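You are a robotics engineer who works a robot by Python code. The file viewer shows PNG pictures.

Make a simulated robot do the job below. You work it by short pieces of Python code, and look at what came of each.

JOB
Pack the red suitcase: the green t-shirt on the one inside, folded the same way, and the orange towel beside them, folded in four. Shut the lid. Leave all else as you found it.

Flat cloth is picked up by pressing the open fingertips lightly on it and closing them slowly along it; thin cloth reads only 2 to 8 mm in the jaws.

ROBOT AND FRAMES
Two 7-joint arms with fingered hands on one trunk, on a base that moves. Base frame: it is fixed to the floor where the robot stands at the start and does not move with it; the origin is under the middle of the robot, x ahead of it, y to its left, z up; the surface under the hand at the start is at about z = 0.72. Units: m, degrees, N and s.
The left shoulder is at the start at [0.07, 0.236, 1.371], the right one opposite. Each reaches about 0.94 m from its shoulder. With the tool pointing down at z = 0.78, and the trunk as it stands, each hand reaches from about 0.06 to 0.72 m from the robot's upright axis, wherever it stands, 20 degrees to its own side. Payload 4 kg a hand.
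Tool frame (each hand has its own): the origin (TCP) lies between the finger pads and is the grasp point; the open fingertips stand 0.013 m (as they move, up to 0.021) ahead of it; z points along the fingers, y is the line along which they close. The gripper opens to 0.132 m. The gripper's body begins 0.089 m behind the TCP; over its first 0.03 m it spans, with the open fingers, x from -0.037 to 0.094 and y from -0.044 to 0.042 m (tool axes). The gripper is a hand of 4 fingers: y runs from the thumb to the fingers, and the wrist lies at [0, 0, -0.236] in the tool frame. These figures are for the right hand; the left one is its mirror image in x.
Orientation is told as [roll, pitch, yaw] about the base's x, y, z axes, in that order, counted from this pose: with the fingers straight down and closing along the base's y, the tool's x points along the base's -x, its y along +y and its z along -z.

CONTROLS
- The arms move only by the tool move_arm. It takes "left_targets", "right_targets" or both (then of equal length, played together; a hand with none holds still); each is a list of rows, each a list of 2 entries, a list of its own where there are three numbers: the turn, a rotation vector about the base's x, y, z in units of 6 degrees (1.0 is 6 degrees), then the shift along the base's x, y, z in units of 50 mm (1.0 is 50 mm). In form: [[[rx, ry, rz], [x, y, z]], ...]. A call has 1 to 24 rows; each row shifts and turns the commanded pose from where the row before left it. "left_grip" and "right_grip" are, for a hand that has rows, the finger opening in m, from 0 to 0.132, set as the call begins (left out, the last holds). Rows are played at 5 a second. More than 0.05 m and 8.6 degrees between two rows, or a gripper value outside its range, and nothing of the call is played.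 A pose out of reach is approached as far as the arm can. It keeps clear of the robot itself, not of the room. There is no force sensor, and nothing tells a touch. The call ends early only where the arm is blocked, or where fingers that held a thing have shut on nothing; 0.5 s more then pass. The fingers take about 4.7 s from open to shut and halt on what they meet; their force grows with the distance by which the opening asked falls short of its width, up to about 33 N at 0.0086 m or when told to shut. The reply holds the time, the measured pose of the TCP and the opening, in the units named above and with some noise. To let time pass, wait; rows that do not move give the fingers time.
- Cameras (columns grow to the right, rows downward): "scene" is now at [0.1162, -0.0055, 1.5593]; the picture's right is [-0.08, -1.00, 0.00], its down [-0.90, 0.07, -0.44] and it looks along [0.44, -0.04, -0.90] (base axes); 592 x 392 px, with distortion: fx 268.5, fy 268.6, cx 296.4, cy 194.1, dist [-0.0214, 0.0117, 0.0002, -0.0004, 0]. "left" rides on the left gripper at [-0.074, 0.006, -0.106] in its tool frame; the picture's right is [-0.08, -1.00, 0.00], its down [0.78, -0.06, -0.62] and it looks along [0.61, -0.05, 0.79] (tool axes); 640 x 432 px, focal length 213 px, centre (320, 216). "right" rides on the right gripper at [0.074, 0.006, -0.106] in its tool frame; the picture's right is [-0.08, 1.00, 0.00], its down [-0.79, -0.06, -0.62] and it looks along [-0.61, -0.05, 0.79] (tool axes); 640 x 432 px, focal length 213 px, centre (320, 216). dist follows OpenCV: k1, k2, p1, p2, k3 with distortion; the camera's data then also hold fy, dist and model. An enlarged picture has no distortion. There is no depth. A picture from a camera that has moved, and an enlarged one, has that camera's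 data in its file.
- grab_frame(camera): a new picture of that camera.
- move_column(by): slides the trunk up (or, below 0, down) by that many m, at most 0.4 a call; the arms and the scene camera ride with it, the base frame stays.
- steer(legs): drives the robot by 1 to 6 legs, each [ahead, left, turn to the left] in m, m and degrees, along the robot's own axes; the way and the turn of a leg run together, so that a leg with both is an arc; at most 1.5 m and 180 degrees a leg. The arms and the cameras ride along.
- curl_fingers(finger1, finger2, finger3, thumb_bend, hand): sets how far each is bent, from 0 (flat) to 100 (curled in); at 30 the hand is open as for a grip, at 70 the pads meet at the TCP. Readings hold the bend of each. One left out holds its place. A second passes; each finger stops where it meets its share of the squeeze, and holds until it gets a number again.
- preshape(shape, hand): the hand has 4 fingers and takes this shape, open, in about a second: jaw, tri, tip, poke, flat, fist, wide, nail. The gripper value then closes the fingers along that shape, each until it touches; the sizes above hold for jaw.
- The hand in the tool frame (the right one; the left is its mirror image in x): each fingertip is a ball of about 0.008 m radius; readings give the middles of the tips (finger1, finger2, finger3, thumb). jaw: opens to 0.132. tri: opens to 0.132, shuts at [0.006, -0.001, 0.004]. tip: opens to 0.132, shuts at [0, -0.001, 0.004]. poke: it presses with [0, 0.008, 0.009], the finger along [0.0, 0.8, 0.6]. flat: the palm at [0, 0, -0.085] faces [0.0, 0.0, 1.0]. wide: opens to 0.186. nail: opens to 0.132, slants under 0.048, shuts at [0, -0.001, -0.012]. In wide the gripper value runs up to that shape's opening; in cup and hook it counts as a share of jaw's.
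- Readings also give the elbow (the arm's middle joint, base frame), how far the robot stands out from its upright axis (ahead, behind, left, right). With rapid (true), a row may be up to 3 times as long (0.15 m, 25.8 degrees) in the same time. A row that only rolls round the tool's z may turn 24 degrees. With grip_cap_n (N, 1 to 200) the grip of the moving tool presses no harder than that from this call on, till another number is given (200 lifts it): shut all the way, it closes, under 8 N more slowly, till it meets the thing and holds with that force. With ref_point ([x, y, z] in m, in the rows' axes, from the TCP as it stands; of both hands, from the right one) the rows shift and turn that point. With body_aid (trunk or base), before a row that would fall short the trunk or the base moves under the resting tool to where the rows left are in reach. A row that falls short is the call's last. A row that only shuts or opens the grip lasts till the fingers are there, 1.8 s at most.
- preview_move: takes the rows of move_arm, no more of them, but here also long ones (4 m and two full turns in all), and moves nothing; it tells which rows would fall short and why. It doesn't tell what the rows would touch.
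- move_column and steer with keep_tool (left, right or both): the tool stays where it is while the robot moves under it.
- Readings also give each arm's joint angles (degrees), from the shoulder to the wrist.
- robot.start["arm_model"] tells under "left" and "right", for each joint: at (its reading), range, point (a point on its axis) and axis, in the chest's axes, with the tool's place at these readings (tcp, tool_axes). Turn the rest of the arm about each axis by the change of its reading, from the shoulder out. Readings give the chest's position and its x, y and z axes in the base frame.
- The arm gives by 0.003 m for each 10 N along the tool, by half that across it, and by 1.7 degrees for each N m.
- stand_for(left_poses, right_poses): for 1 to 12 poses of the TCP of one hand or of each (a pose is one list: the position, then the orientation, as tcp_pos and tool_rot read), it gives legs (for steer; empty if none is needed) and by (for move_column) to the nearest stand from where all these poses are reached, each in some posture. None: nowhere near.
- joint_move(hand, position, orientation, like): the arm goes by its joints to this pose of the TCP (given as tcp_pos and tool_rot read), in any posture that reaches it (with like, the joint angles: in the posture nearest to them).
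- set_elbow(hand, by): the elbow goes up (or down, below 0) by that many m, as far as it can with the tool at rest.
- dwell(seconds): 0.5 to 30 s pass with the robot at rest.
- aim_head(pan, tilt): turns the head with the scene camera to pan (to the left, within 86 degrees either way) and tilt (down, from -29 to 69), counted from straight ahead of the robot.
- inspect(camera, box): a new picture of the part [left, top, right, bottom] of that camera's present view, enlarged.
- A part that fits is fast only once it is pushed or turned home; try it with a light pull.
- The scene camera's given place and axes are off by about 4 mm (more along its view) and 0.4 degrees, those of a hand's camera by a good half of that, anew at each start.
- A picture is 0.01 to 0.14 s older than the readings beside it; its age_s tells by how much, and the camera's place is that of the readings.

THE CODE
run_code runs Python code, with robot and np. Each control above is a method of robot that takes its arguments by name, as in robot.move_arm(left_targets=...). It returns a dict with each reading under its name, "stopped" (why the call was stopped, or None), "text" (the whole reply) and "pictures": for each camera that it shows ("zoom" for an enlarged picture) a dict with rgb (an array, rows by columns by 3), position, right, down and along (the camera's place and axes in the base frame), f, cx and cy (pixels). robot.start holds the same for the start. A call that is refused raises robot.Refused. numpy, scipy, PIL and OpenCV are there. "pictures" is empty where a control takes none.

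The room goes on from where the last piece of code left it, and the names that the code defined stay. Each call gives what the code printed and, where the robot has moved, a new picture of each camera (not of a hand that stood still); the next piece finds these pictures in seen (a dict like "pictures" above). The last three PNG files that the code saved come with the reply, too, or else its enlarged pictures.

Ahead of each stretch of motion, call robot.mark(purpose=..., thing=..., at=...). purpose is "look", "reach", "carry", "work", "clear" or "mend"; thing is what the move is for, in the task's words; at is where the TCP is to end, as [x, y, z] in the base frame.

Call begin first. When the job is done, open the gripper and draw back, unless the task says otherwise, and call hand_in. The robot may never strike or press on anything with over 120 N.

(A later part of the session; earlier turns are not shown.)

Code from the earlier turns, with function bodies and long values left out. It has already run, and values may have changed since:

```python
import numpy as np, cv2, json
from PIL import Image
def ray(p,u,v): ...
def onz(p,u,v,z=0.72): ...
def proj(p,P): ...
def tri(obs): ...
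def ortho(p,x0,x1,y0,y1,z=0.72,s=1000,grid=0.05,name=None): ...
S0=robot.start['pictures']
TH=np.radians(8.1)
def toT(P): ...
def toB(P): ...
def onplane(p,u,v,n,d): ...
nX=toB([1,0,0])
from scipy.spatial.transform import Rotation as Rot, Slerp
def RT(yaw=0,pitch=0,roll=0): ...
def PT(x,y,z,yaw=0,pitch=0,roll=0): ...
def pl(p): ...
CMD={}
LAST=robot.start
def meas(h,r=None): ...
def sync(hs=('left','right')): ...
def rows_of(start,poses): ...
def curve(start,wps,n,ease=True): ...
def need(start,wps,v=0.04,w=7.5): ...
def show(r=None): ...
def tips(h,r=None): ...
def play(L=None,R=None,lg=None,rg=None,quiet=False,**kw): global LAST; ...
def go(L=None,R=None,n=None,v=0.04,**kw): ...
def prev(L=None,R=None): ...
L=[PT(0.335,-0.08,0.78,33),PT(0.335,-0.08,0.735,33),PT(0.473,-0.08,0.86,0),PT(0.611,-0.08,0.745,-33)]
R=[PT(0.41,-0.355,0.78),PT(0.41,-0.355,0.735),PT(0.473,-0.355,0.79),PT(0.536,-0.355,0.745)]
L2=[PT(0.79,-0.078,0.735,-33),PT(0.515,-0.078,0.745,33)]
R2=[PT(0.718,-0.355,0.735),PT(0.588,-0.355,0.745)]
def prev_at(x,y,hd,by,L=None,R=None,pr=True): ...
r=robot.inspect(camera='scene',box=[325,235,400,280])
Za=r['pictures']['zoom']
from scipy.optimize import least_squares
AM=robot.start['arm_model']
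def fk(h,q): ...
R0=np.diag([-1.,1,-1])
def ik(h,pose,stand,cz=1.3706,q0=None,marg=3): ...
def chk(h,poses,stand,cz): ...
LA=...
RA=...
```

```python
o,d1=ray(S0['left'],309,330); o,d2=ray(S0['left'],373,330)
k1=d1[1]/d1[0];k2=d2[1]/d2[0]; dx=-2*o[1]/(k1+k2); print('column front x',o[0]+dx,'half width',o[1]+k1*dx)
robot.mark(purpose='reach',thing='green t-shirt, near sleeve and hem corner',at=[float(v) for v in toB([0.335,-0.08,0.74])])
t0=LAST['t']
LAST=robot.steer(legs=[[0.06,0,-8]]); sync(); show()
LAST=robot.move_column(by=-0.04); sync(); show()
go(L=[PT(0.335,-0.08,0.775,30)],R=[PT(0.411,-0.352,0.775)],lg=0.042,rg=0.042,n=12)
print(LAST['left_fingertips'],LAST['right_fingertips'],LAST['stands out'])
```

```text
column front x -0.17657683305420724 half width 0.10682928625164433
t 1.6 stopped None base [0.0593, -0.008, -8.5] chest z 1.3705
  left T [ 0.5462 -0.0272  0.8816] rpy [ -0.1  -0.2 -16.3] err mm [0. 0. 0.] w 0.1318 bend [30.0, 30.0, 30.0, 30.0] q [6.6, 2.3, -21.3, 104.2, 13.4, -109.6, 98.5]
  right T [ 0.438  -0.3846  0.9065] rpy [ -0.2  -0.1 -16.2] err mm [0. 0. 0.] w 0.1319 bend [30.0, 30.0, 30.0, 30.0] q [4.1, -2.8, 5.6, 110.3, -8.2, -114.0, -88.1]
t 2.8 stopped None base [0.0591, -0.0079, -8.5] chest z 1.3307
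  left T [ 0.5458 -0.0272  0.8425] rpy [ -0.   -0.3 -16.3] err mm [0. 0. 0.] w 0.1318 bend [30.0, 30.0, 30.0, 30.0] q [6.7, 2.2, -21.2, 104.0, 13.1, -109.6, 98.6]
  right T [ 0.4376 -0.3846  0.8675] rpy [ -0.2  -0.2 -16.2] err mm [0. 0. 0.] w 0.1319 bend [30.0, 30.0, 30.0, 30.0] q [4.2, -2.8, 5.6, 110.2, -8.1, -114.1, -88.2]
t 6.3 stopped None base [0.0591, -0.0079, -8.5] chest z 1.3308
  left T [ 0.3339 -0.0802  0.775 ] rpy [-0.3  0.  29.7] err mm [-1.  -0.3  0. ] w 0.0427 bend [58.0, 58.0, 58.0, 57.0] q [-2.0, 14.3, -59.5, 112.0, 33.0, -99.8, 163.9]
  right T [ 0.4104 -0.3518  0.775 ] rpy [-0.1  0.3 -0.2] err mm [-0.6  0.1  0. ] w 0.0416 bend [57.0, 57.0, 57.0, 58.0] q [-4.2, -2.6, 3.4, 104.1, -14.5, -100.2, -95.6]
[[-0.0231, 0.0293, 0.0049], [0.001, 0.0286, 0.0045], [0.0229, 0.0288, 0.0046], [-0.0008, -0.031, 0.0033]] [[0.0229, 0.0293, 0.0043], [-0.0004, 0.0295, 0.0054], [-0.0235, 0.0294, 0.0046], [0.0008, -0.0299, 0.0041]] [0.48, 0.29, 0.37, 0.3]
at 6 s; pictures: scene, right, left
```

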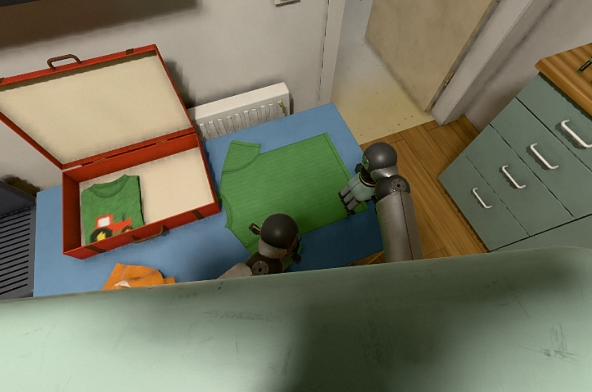

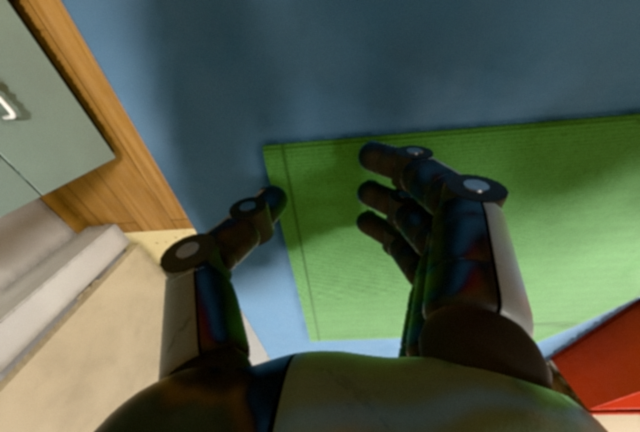

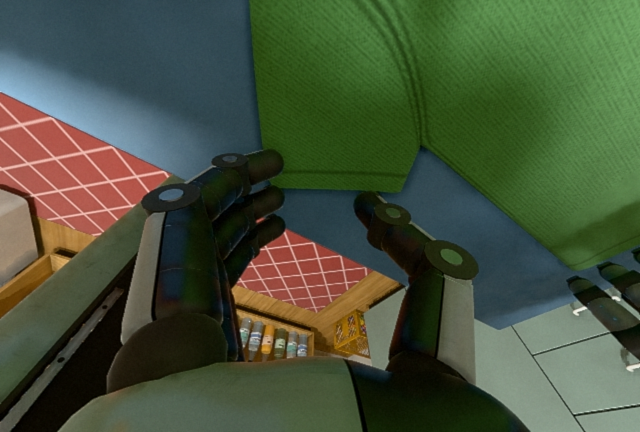

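```python
def orthoT(p,x0,x1,y0,y1,z=0.722,s=1500,grid=0.05,name=None,marks=[]):
    xs=np.arange(x1,x0,-1/s); ys=np.arange(y1,y0,-1/s)
    X,Y=np.meshgrid(xs,ys,indexing='ij'); c,sn=np.cos(TH),np.sin(TH)
    uv=proj(p,np.stack([(c*X-sn*Y).ravel(),(sn*X+c*Y).ravel(),np.full(X.size,z)],1)).astype(np.float32)
    im=cv2.remap(np.ascontiguousarray(p['rgb']),uv[:,0].reshape(X.shape),uv[:,1].reshape(X.shape),cv2.INTER_CUBIC)
    if grid:
        ov=im.copy()
        gx=np.arange(np.ceil(x0/grid)*grid,x1,grid); gy=np.arange(np.ceil(y0/grid)*grid,y1,grid)
        for x in gx:
            r=int(round((x1-x)*s)); cv2.line(ov,(0,r),(im.shape[1],r),(255,255,255),1)
        for y in gy:
            c=int(round((y1-y)*s)); cv2.line(ov,(c,0),(c,im.shape[0]),(255,255,255),1)
        im=cv2.addWeighted(im,0.8,ov,0.2,0)
        for x in gx: cv2.putText(im,'%.2f'%x,(0,int(round((x1-x)*s))),0,0.38,(255,255,0),1)
        for y in gy: cv2.putText(im,'%.2f'%y,(int(round((y1-y)*s))-14,10),0,0.38,(255,255,0),1)
    for m in marks: cv2.circle(im,(int((y1-m[1])*s),int((x1-m[0])*s)),int(0.008*s),(255,0,255),1)
    if name: Image.fromarray(im).save(name)
    return im
S1=dict(seen)
def T3(obs):
    P,e=tri(obs); return toT(P),np.round(e,4)
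print('hem near',T3([(S0['right'],250,104),(S1['right'],263,146)]),toT(onz(S1['right'],263,146,0.722)))
print('hem far',T3([(S0['right'],314,270),(S1['right'],311,340)]))
print('sleeve tip',T3([(S0['left'],391,237),(S1['left'],266,187)]))
print('pit',T3([(S0['left'],458,186),(S1['left'],423,146)]))
print('cuff2',toT(onz(S1['left'],402,192,0.722)),toT(onz(S1['left'],266,187,0.722)))
print('hem near L+R',T3([(S1['left'],573,271),(S1['right'],263,146)]))
a=orthoT(S1['left'],0.26,0.5,-0.2,0.05,s=2000,marks=tips('left'))
b=orthoT(S1['right'],0.32,0.56,-0.45,-0.2,s=2000,marks=tips('right'))
Image.fromarray(np.hstack([a[:479],b[:479]])).save('o1.png')
orthoT(S1['scene'],0.3,0.9,-0.5,0.65,s=1000,name='o2.png');
```

```text
hem near (array([ 0.391 , -0.3928,  0.7228]), array([0.0001, 0.0001])) [ 0.3913 -0.3931  0.722 ]
hem far (array([ 0.7182, -0.3904,  0.726 ]), array([0.0008, 0.0008]))
sleeve tip (array([ 0.2916, -0.0558,  0.7163]), array([0.0023, 0.0023]))
pit (array([ 0.3918, -0.138 ,  0.7191]), array([0.0001, 0.0001]))
cuff2 [ 0.3549 -0.1539  0.722 ] [ 0.2933 -0.0538  0.722 ]
hem near L+R (array([ 0.3914, -0.3919,  0.7278]), array([0.002, 0.002]))
at 6 s; pictures: o1.png, o2.png
```

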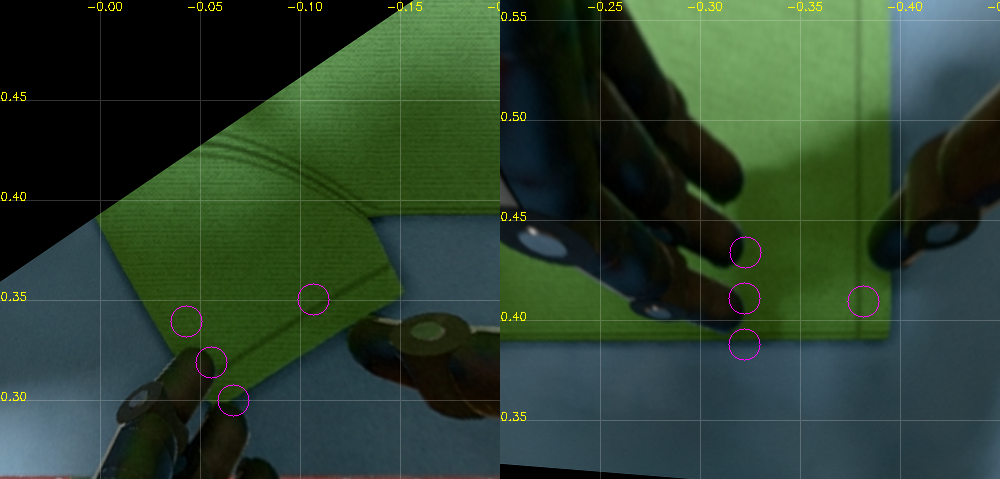

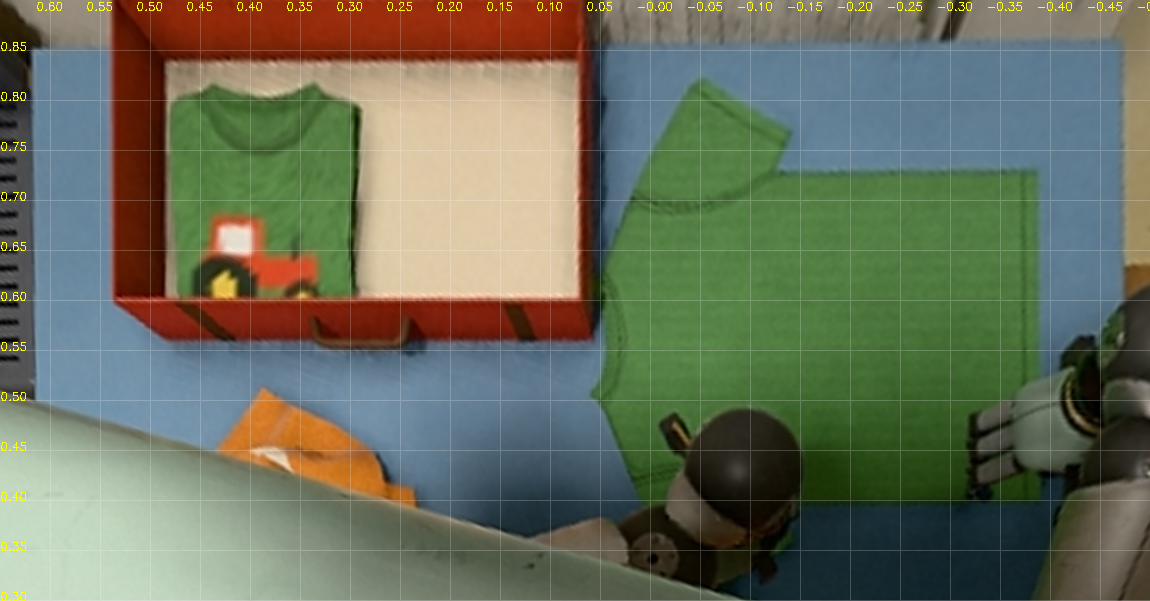

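```python
def brief():
    s=''
    for h in ('left','right'):
        p,R=meas(h); ft=np.array(LAST[h+'_fingertips'])
        s+=' | %s cmd z %.4f dz %.1f tipz %s tipy %s w %.4f'%(h[0],CMD[h][0][2],(p[2]-CMD[h][0][2])*1000,(ft[:,2]*1000).round(1),(ft[:,1]*1000).round(1),LAST[h+'_gripper_width'])
    print(LAST['t'],s)
go(L=[PT(0.331,-0.087,0.737,30)],R=[PT(0.406,-0.356,0.737)],n=5,quiet=True); brief()
go(L=[PT(0.331,-0.087,0.733,30)],R=[PT(0.406,-0.356,0.733)],n=2,quiet=True); brief()
```

```text
7.8  | l cmd z 0.7370 dz 0.5 tipz [4.9 4.5 4.6 3.3] tipy [ 29.3  28.6  28.8 -31. ] w 0.0428 | r cmd z 0.7370 dz 1.5 tipz [4.3 5.4 4.6 4.1] tipy [ 29.3  29.5  29.4 -29.9] w 0.0419
8.7  | l cmd z 0.7330 dz 3.7 tipz [4.9 4.5 4.6 2.9] tipy [ 29.3  28.6  28.8 -29.9] w 0.0425 | r cmd z 0.7330 dz 4.7 tipz [4.3 5.4 4.6 2.9] tipy [ 29.3  29.5  29.4 -31.4] w 0.0427
at 9 s; pictures: scene, right, left
```

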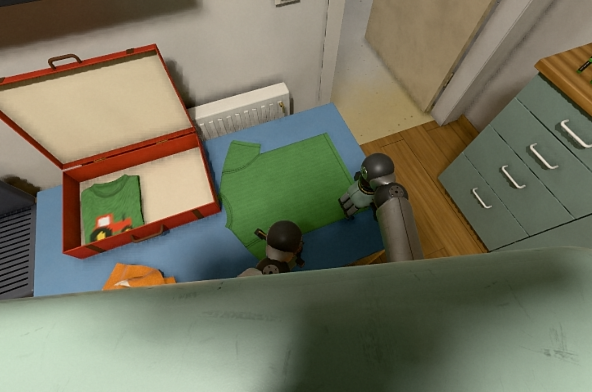

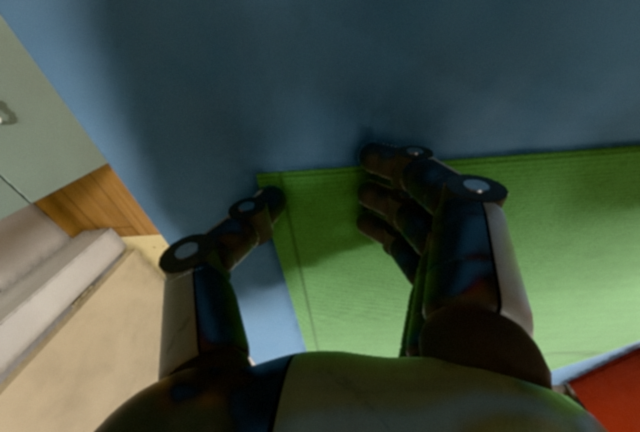

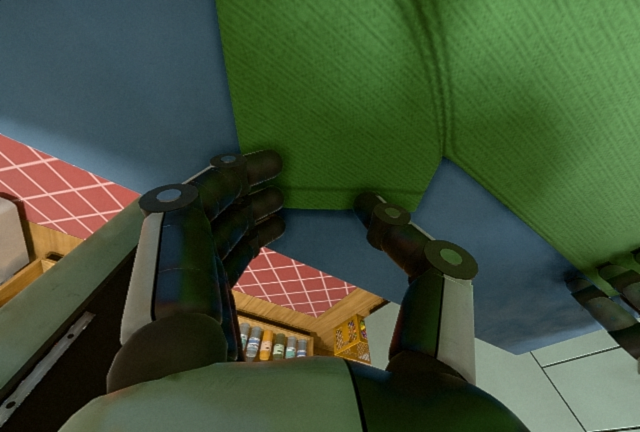

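```python
robot.mark(purpose='work',thing='green t-shirt: fold the near side in',at=[float(v) for v in toB([0.604,-0.087,0.75])])
Lp=[PT(0.331,-0.087,0.7345,30)]*9
Rp=[PT(0.406,-0.356+0.012*min(1,(i+1)/7),0.7355) for i in range(9)]
play(Lp,Rp,lg=0.0,rg=0.0,quiet=True); brief()
go(L=[PT(0.348,-0.087,0.775,27)],R=[PT(0.414,-0.347,0.760)],n=4,quiet=True); brief(); show()
```

```text
11.0  | l cmd z 0.7345 dz 3.3 tipz [6.2 5.6 5.2 4.4] tipy [  3.4   5.9   1.3 -14.4] w 0.0000 | r cmd z 0.7355 dz 3.6 tipz [5.4 7.3 5.5 4.6] tipy [  1.5   8.5   7.3 -11.2] w 0.0000
12.6  | l cmd z 0.7750 dz 0.3 tipz [-3.3  9.4 -3.9  0.1] tipy [-15.8  13.  -16.5   3.2] w 0.0000 | r cmd z 0.7600 dz 0.8 tipz [-4.4 10.4 -3.6 -2.1] tipy [-15.5  19.1 -13.6   5.1] w 0.0000
t 12.6 stopped None base [0.0591, -0.0079, -8.5] chest z 1.3302
  left T [ 0.3473 -0.0865  0.7753] rpy [-0.3  0.  27.2] err mm [-0.8  0.4  0.3] w 0.0 bend [81.0, 65.0, 81.0, 89.0] q [0.7, 13.2, -60.7, 109.9, 39.7, -100.8, 155.7]
  right T [ 0.4134 -0.347   0.7608] rpy [-0.1  0.1 -0.1] err mm [-0.6 -0.1  0.8] w 0.0 bend [81.0, 62.0, 80.0, 88.0] q [-4.3, -2.0, 2.3, 101.9, -14.8, -97.8, -94.1]
at 13 s; pictures: scene, right, left
```

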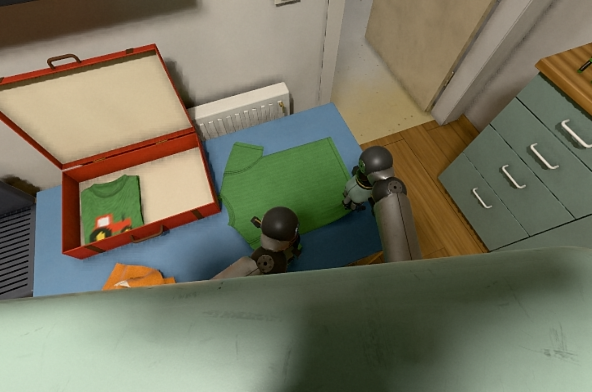

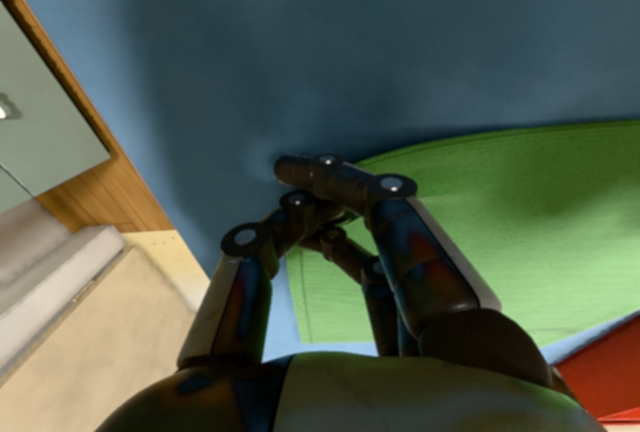

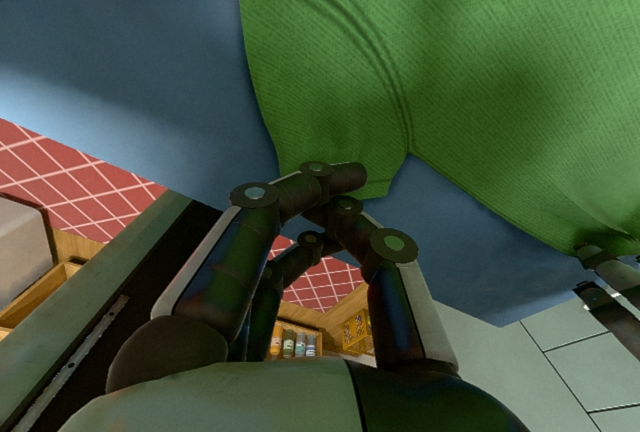

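```python
def zoom(cam,box,name=None,g=1.0,k=1):
    z=robot.inspect(camera=cam,box=box)['pictures']['zoom']; im=np.clip(255*(z['rgb']/255)**g,0,255).astype(np.uint8)
    if k!=1: im=cv2.resize(im,None,fx=k,fy=k,interpolation=cv2.INTER_CUBIC)
    if name: Image.fromarray(im).save(name)
    return z
zoom('left',[220,110,460,270],'a.png',0.6); zoom('right',[220,110,460,270],'b.png',0.6); z=zoom('scene',[210,130,400,270],'c.png',0.8,2)
```

```text
at 13 s; pictures: a.png, b.png, c.png
```

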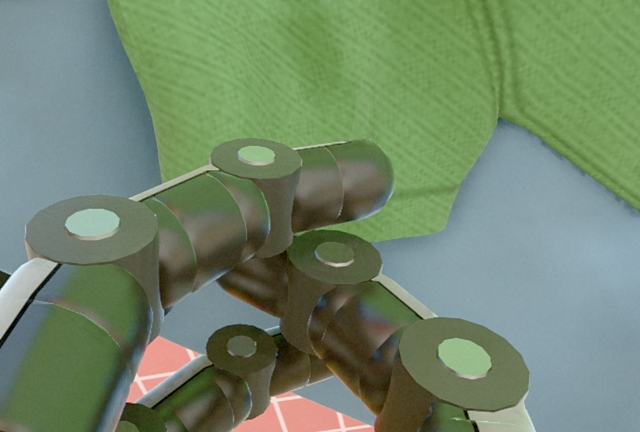

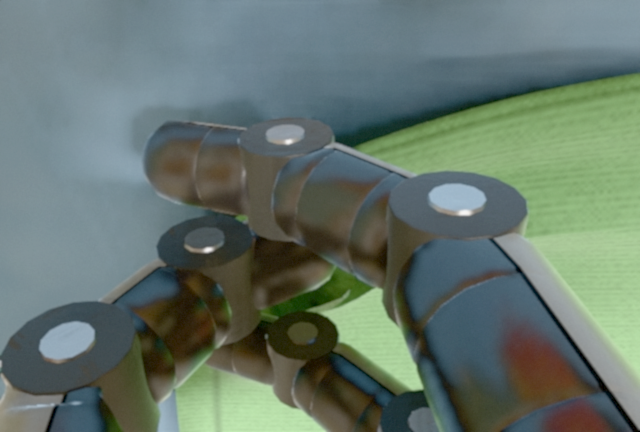

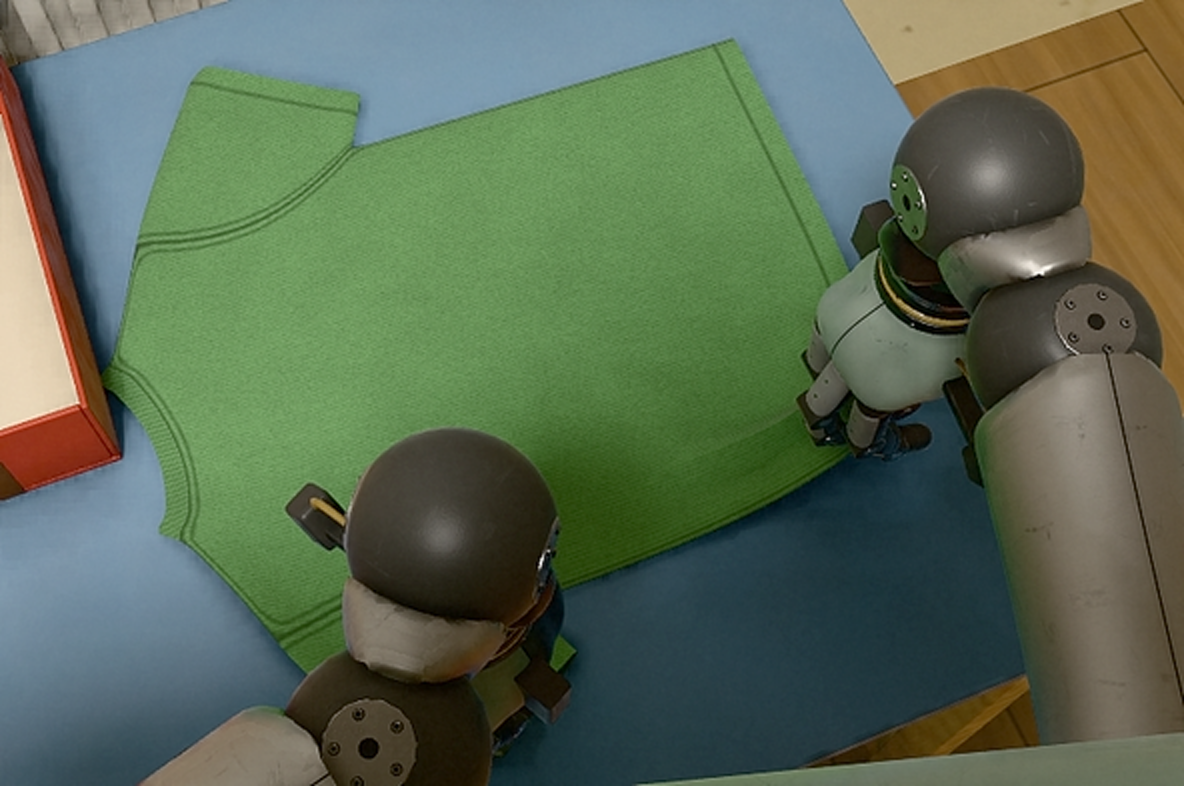

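```python
S2=dict(seen) if 'left' in seen else None
gl=robot.grab_frame(camera='left')['pictures']['left']; gs=robot.grab_frame(camera='scene')['pictures']['scene']; gr=robot.grab_frame(camera='right')['pictures']['right']
a=orthoT(S1['left'],0.24,0.5,-0.25,0.05,s=2000); b=orthoT(gl,0.24,0.5,-0.25,0.05,s=2000,marks=tips('left'))
Image.fromarray(np.hstack([a,b])).save('o1.png')
a=orthoT(S1['scene'],0.3,0.88,-0.45,0.12,s=1000); b=orthoT(z,0.3,0.88,-0.45,0.12,s=1000)
Image.fromarray(np.hstack([a,b])).save('o2.png')
zoom('right',[460,60,640,220],'b.png',0.7);
print(proj(gr,CMD['left'][0]))
```

```text
[[1163.6637   -3.9815]]
at 13 s; pictures: o1.png, o2.png, b.png
```

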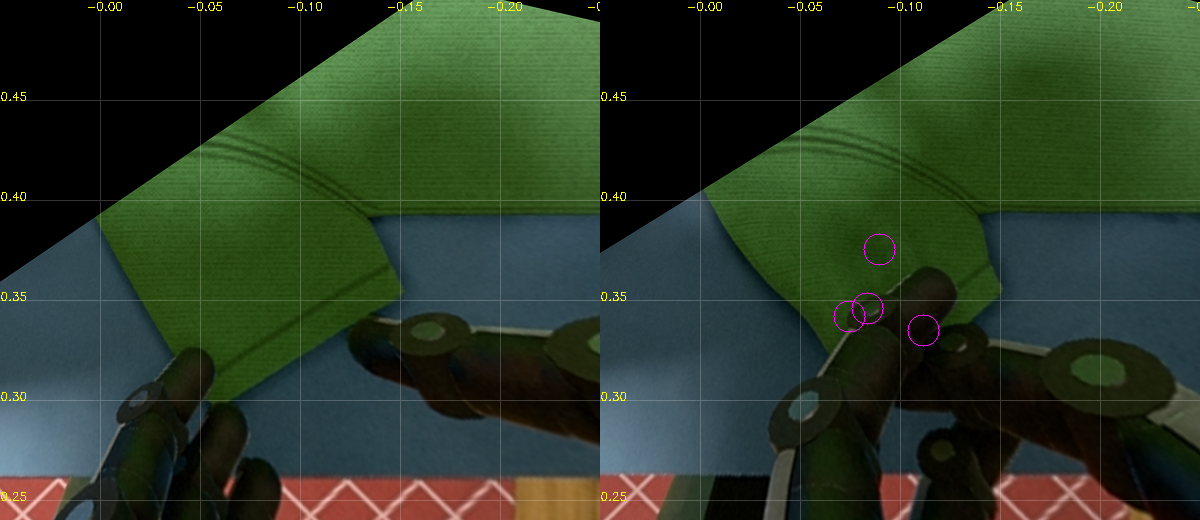

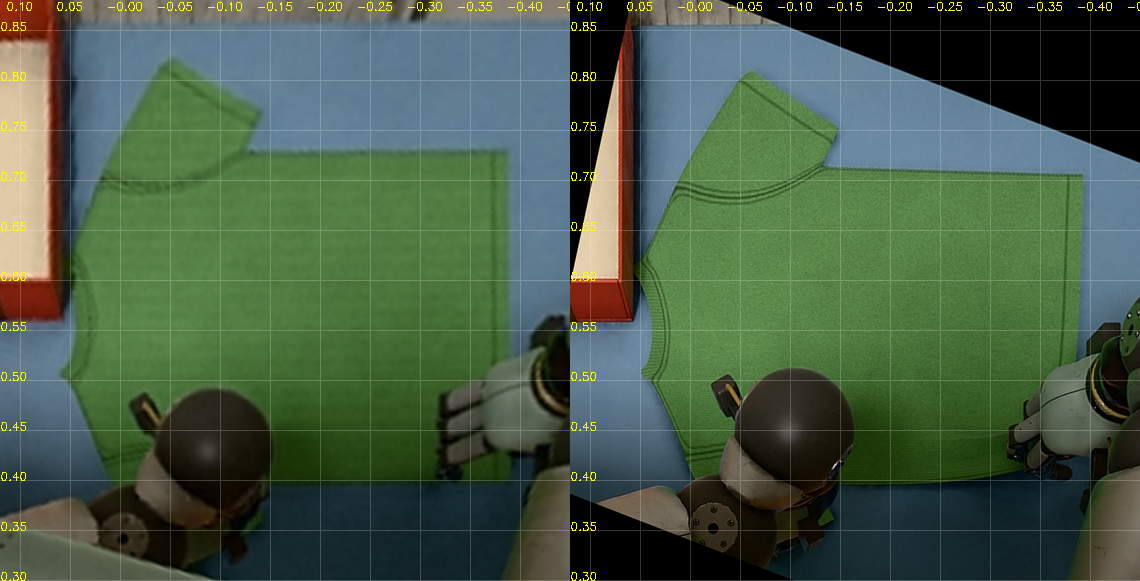

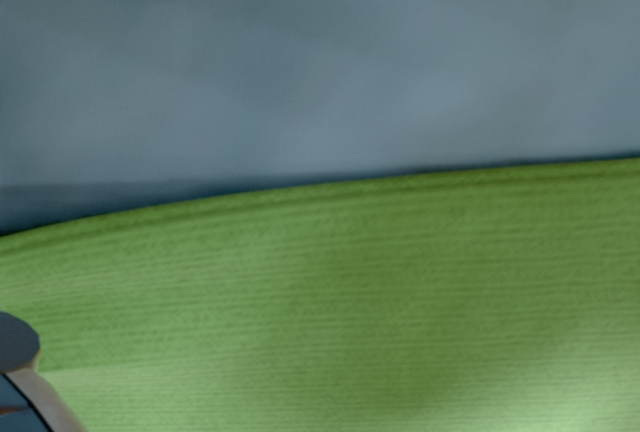

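```python
go(L=[PT(0.395,-0.087,0.815,16),PT(0.462,-0.087,0.843,0)],R=[PT(0.43,-0.347,0.772),PT(0.455,-0.347,0.779)],n=8)
z=zoom('scene',[210,130,400,270],'c.png',0.8,2)
```

```text
t 14.9 stopped None base [0.0591, -0.0079, -8.5] chest z 1.3304
  left T [ 0.461  -0.0865  0.8428] rpy [-0.2  0.2 -0. ] err mm [-1.   0.3 -0.2] w 0.0 bend [72.0, 69.0, 72.0, 70.0] q [7.6, 6.9, -42.9, 108.4, 29.1, -111.7, 121.5]
  right T [ 0.4547 -0.3462  0.7798] rpy [-0.1  0.1 -0.1] err mm [-0.5  0.7  0.8] w 0.0 bend [81.0, 61.0, 80.0, 92.0] q [2.3, -2.4, 0.8, 97.9, -14.4, -100.4, -92.8]
at 16 s; pictures: scene, right, left, c.png
```

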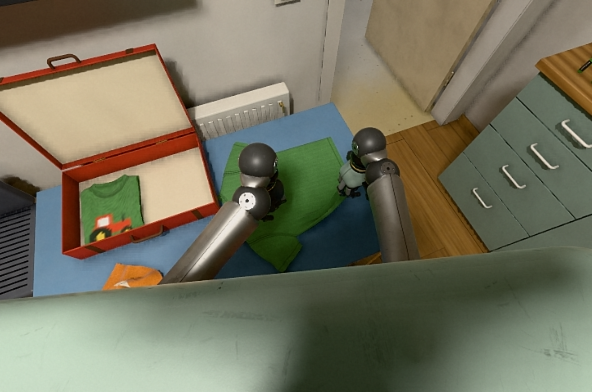

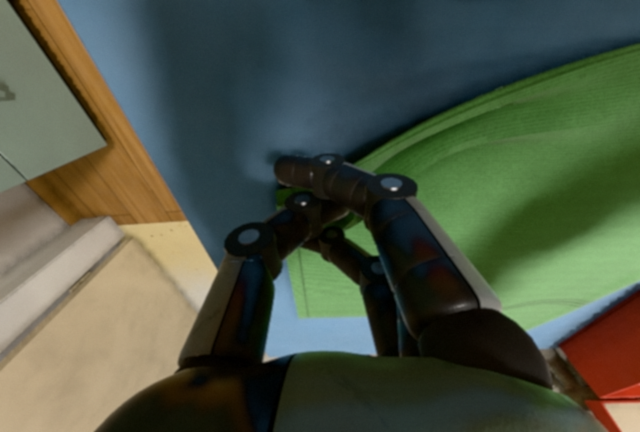

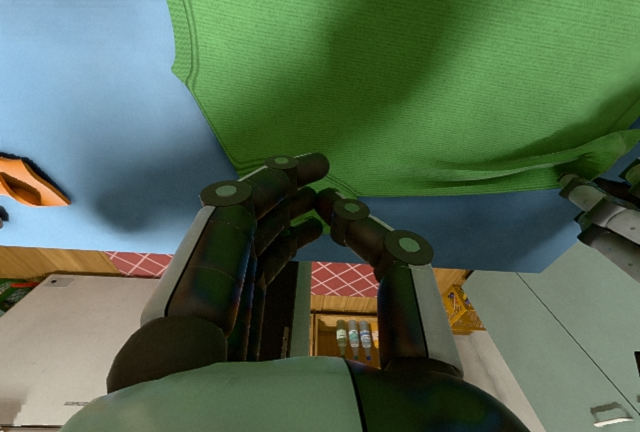

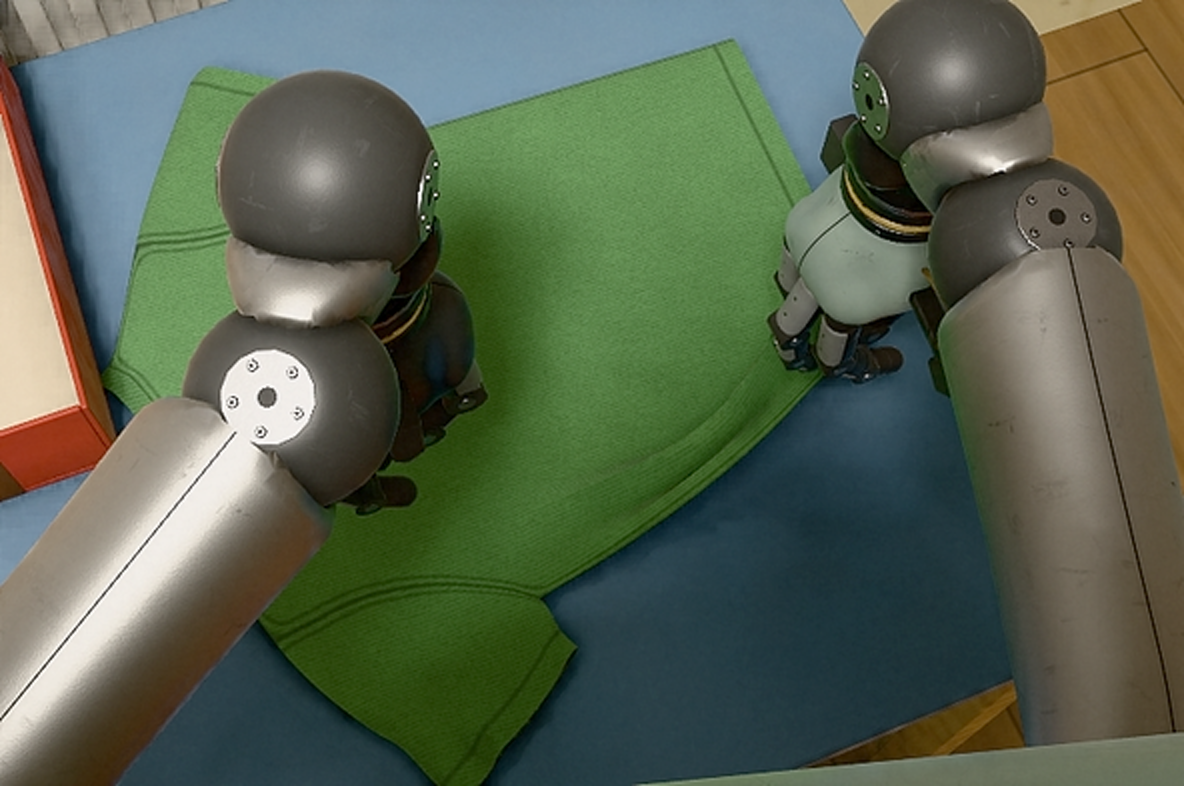

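```python
zoom('left',[380,80,640,250],'a.png',0.7,1.5); zoom('right',[230,60,530,260],'b.png',0.7,1.5)
z=zoom('scene',[235,200,335,280],'c.png',0.6,1.5)
print(LAST['right_fingertips'],LAST['left_fingertips'])
```

```text
[[0.0232, -0.0155, -0.0044], [0.0001, 0.02, 0.0106], [-0.0229, -0.0144, -0.003], [0.0002, 0.0072, -0.0018]] [[-0.0227, 0.0023, 0.0046], [-0.0002, 0.0077, 0.0071], [0.0231, 0.0043, 0.0055], [-0.0001, -0.0055, 0.0043]]
at 19 s; pictures: a.png, b.png, c.png
```

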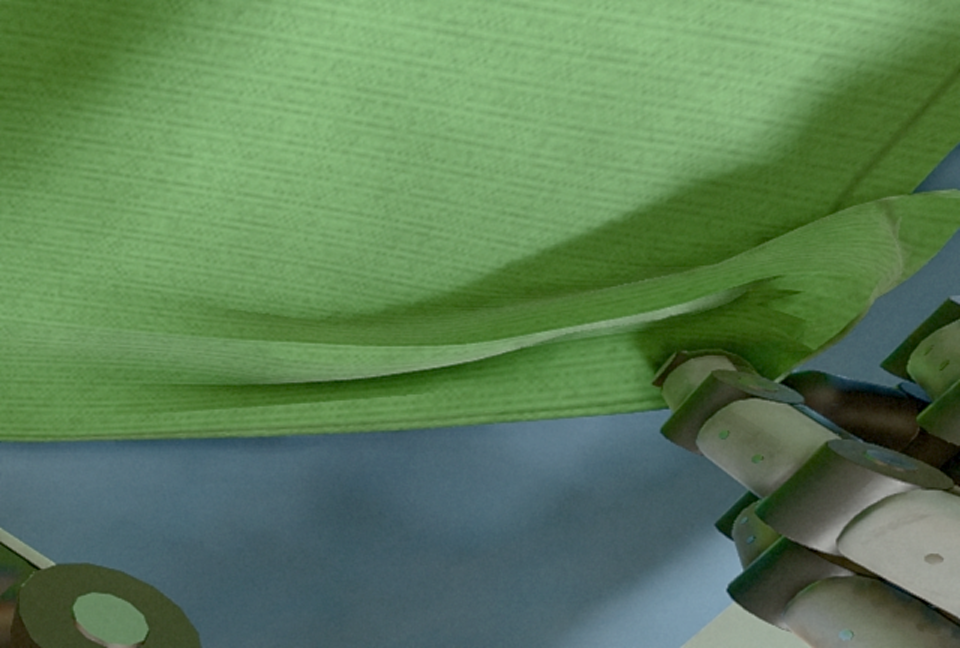

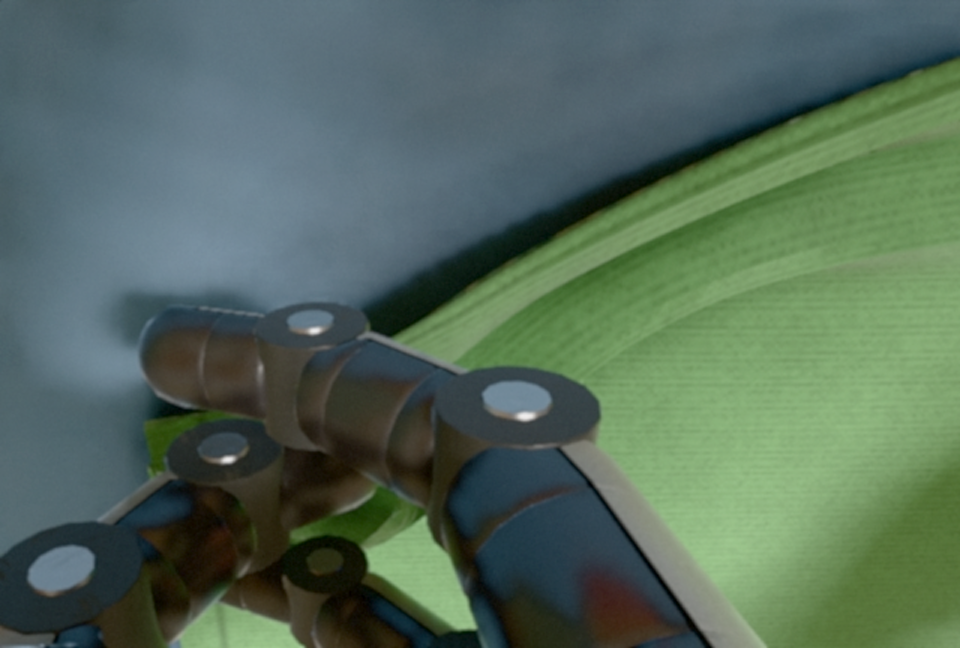

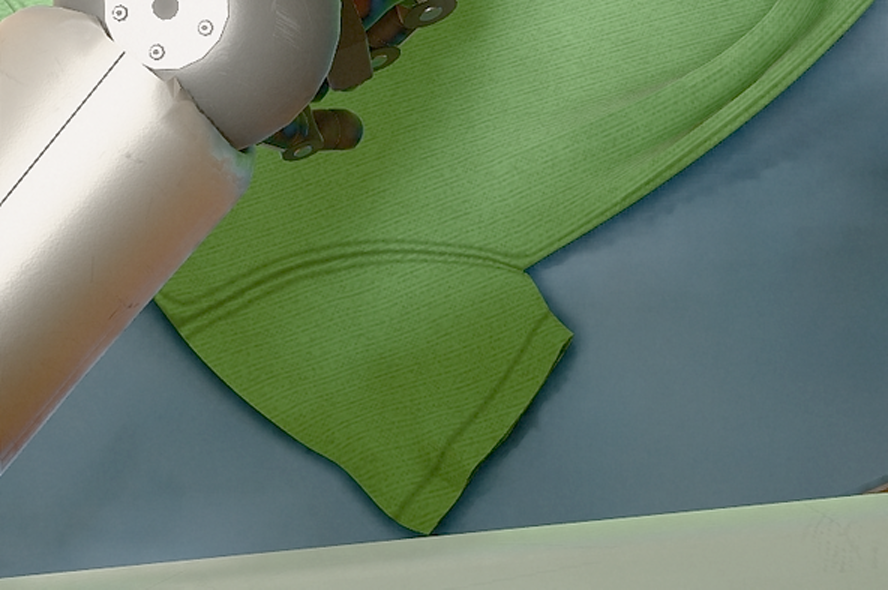

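```python
for n,(u,v) in dict(tip=(430,535),low=(572,337),pit=(526,270),sh=(190,340),kink=(340,466)).items(): print(n,toT(onz(z,u/1.5,v/1.5,0.724)))
orthoT(z,0.26,0.5,-0.25,0.05,z=0.724,s=2500,name='o1.png');
```

```text
tip [ 0.3078 -0.0632  0.724 ]
low [ 0.3611 -0.1444  0.724 ]
pit [ 0.3943 -0.137   0.724 ]
sh [0.4163 0.0021 0.724 ]
kink [ 0.3458 -0.0388  0.724 ]
at 19 s; pictures: o1.png
```

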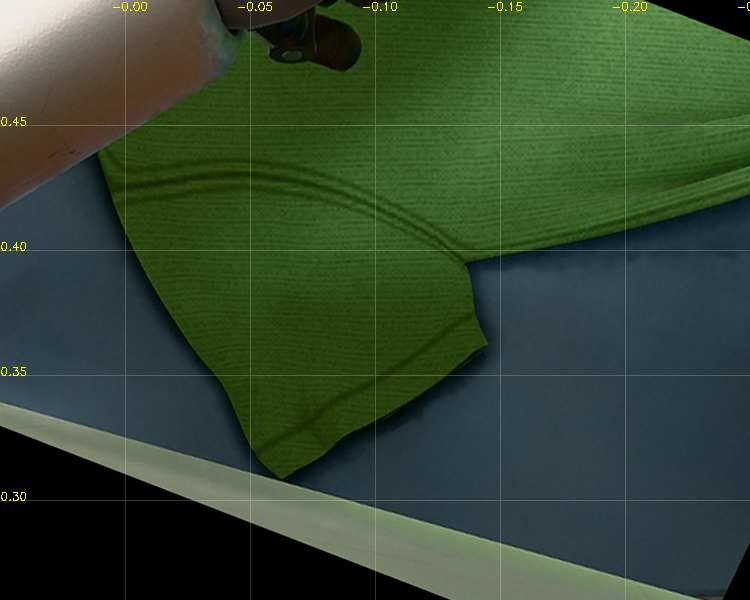

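```python
robot.mark(purpose='mend',thing='green t-shirt: near sleeve slipped, grip anew',at=[float(v) for v in toB([0.351,-0.090,0.735])])
go(L=[PT(0.365,-0.089,0.79,26,0,2),PT(0.351,-0.090,0.760,30,0,2),PT(0.351,-0.090,0.7355,30,0,2)],lg=0.06,n=14,quiet=True); brief()
zoom('left',[200,110,460,270],'a.png',0.6,1.5);
```

```text
22.5  | l cmd z 0.7355 dz 1.4 tipz [6.2 4.6 5.8 3.4] tipy [ 37.9  38.   38.6 -39.7] w 0.0598 | r cmd z 0.7790 dz 0.0 tipz [-4.4 10.6 -3.  -1.8] tipy [-15.5  20.  -14.4   7.2] w 0.0000
at 23 s; pictures: scene, left, a.png
```

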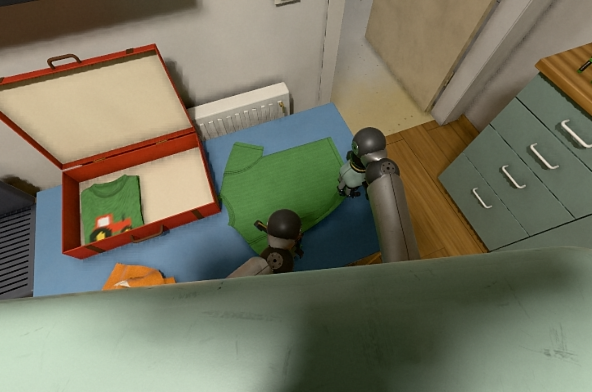

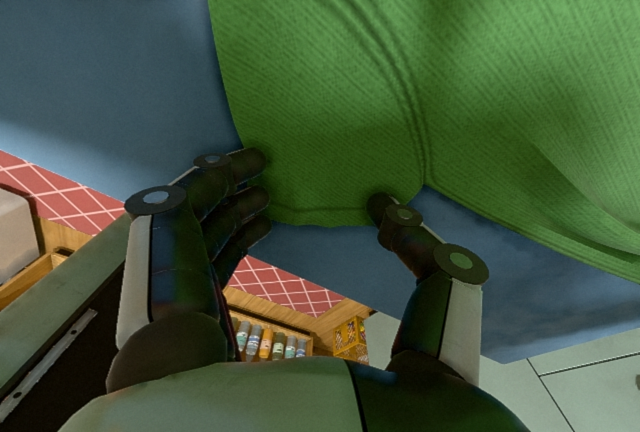

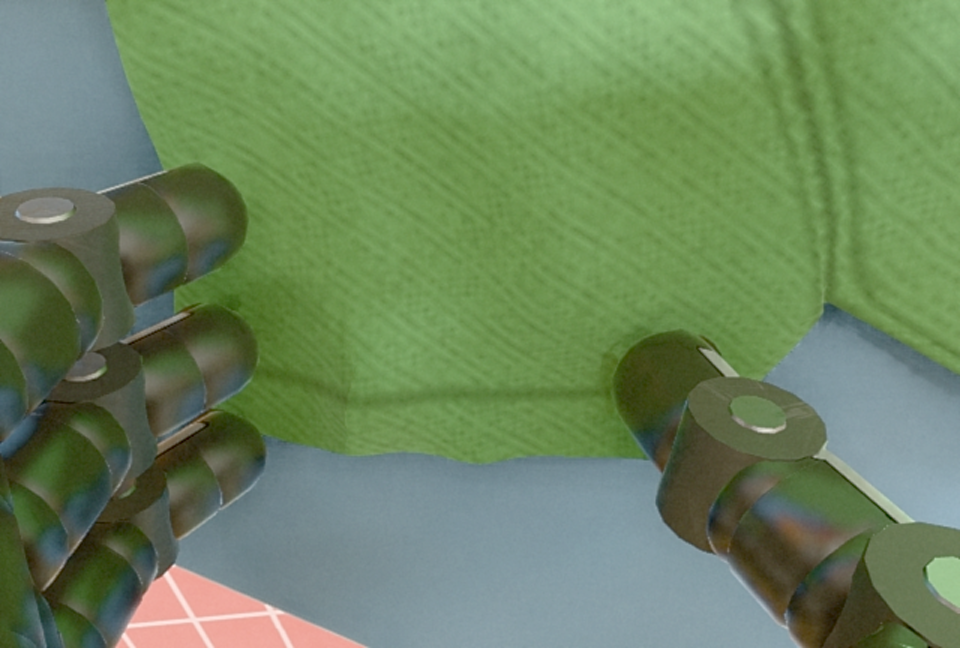

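```python
play([PT(0.351,-0.090,0.7345,30,0,2)]*12,None,lg=0.0,grip_cap_n=12,quiet=True); brief(); print(LAST['left_bend'])
zoom('left',[200,110,460,270],'a.png',0.6,1.5);
```

```text
25.8  | l cmd z 0.7345 dz 2.9 tipz [3.3 6.4 2.9 3. ] tipy [ -2.8   3.5  -3.5 -15. ] w 0.0005 | r cmd z 0.7790 dz 0.0 tipz [-4.4 10.8 -3.  -1.8] tipy [-15.5  20.3 -14.4   7.2] w 0.0000
[74.0, 71.0, 75.0, 66.0]
at 27 s; pictures: scene, left, a.png
```

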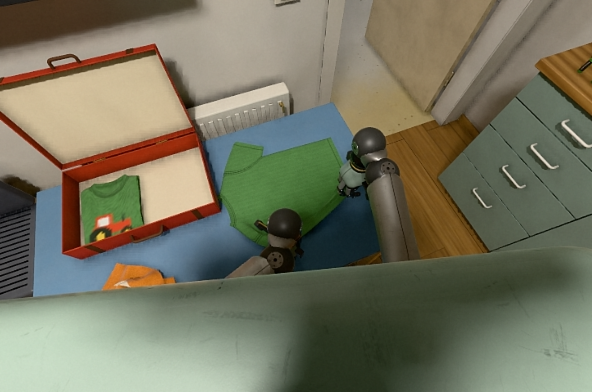

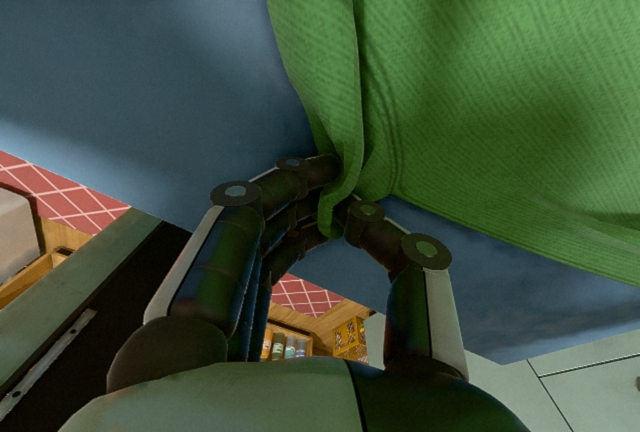

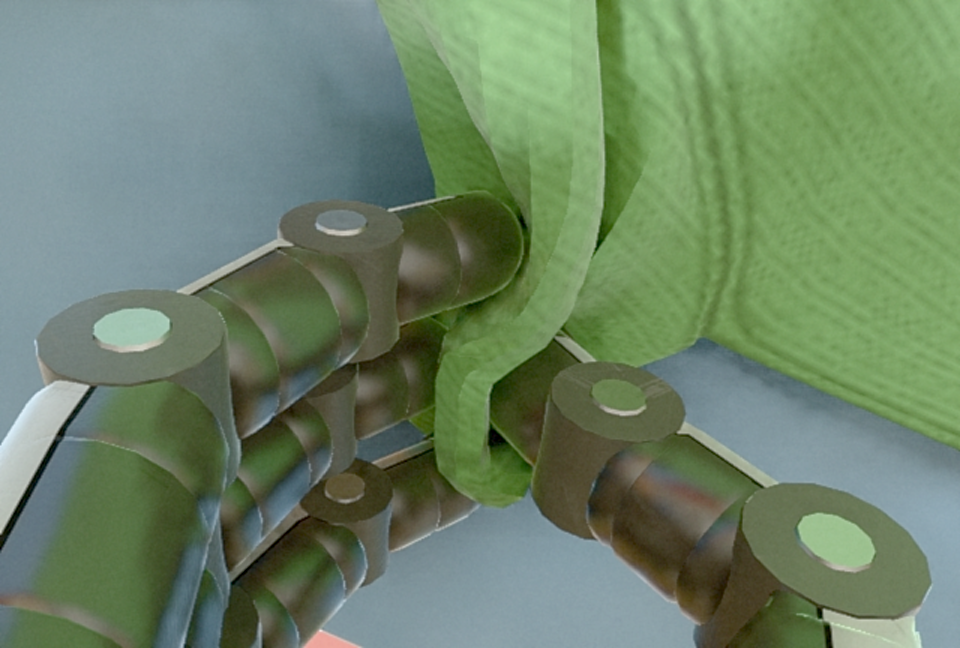

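```python
robot.mark(purpose='work',thing='green t-shirt: fold the near side in',at=[float(v) for v in toB([0.58,-0.087,0.75])])
r=prev(L=[PT(0.40,-0.088,0.805,18,10,1),PT(0.465,-0.087,0.832,0,15),PT(0.53,-0.087,0.80,-15,20),PT(0.575,-0.087,0.755,-25,20)])
go(L=[PT(0.365,-0.089,0.77,27,4,1.5),PT(0.40,-0.088,0.805,18,10,1),PT(0.465,-0.087,0.830,0,15)],n=10)
z=zoom('scene',[210,130,400,270],'c.png',0.8,2)
```

```text
left hand would fall short: row 2, 3, 4 (row 2: the arm would meet the robot's body; short by 0.027 m and 7.0 degrees; another posture of the arm reaches the last pose; with body_aid the robot looks for a place from which the rows are in reach)
left fingertips at the last pose, as now bent (base frame): [[0.6, -0.014, 0.744], [0.58, 0.0, 0.749], [0.558, -0.002, 0.76], [0.576, -0.019, 0.752]]
t 29.6 stopped None base [0.0591, -0.0079, -8.5] chest z 1.3301
  left T [ 0.4366 -0.0871  0.823 ] rpy [ 0.5 12.8  7.4] err mm [-28.1  -4.1  -7. ] w 0.0 bend [75.0, 71.0, 75.0, 67.0] q [0.3, -6.7, -23.8, 103.1, 7.4, -115.1, 131.3]
  right T [ 0.4546 -0.3467  0.7794] rpy [-0.1  0.1 -0.1] err mm [-0.5  0.2  0.4] w 0.0 bend [81.0, 60.0, 80.0, 93.0] q [2.3, -2.4, 0.9, 97.8, -14.4, -100.3, -92.8]
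at 30 s; pictures: scene, left, c.png
```

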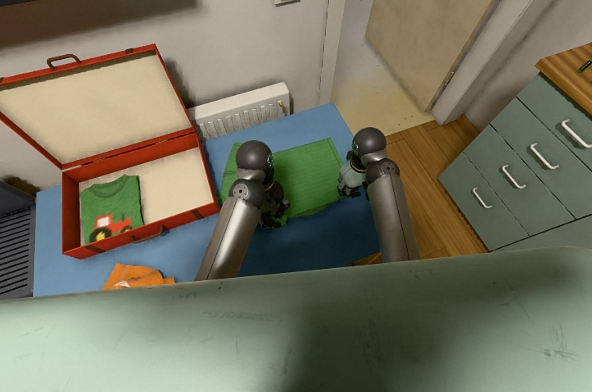

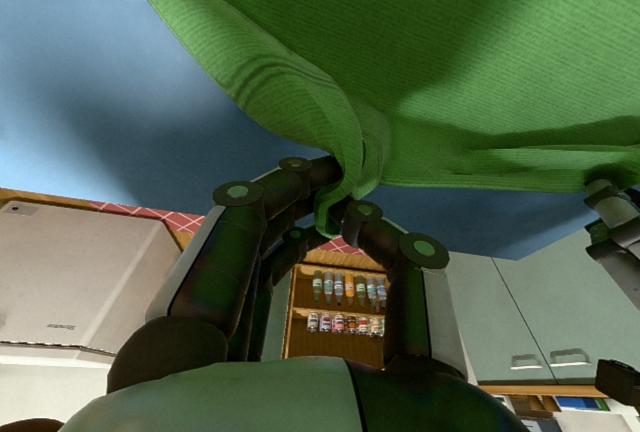

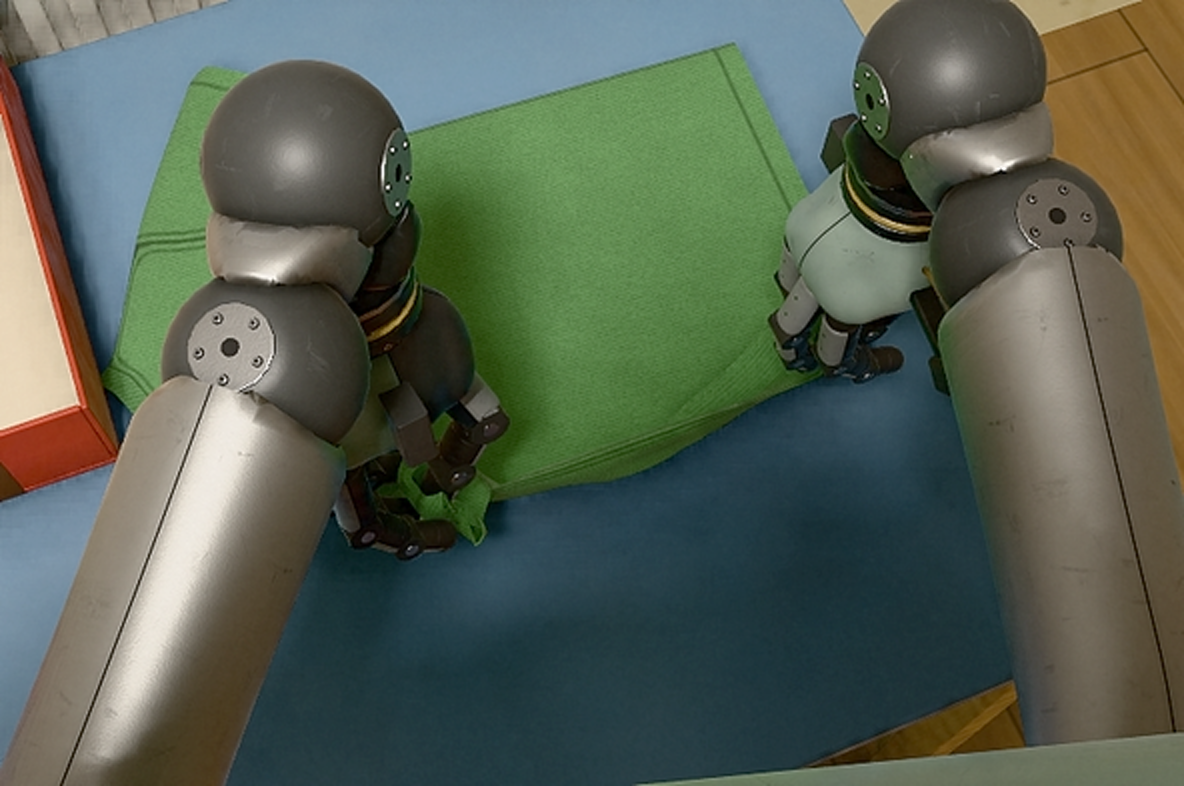

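```python
print(LAST['text'][:900])
r=robot.preview_move(left_targets=[[[0,0,0],[0,0,0]]]); print(r['text']); print(tips('left'), [toB(t) for t in tips('left')])
```

```text
t: 29.6
left_tcp_pos: [0.4445, -0.0247, 0.823]
left_tool_rot: [0.5, 12.8, 15.5]
left_gripper_width: 0.0
left_shape: jaw
left_bend: [75.0, 71.0, 75.0, 67.0]
left_fingertips: [[-0.0232, -0.0048, 0.003], [0.0003, 0.0046, 0.0057], [0.0228, -0.0056, 0.0032], [-0.0002, -0.0127, 0.0034]]
left_joint angles: [0.3, -6.7, -23.8, 103.1, 7.4, -115.1, 131.3]
left_elbow: [0.186, 0.1621, 0.9869]
left hand out of reach, approached as far as the arm can: row 8 (row 8: the arm would meet the robot's body; short by 0.008 m and 2.0 degrees)
right_tcp_pos: [0.4989, -0.2792, 0.7794]
right_tool_rot: [-0.1, 0.1, 8.0]
right_gripper_width: 0.0
right_shape: jaw
right_bend: [81.0, 60.0, 80.0, 93.0]
right_fingertips: [[0.0232, -0.0155, -0.0044], [-0.0003, 0.0203, 0.0108], [-0.0229, -0.0144, -0.003], [0.0002, 0.0086, -0.0031]]
right_joint angles: [2.3, -2.4, 0.9, 97.8, -14.4, -100.3, -92.8]
right_elbow: [0.143, -0.24,
every row is in reach
left fingertips at the last pose, as now bent (base frame): [[0.467, -0.022, 0.815], [0.442, -0.02, 0.818], [0.424, -0.035, 0.826], [0.448, -0.037, 0.82]]
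[[ 0.459  -0.089   0.8149]
 [ 0.4345 -0.0827  0.8175]
 [ 0.4145 -0.0956  0.8249]
 [ 0.4376 -0.0997  0.8195]] [array([ 0.4669, -0.0234,  0.8149]), array([ 0.4418, -0.0206,  0.8175]), array([ 0.4239, -0.0362,  0.8249]), array([ 0.4473, -0.0371,  0.8195])]
at 30 s; pictures: scene
```

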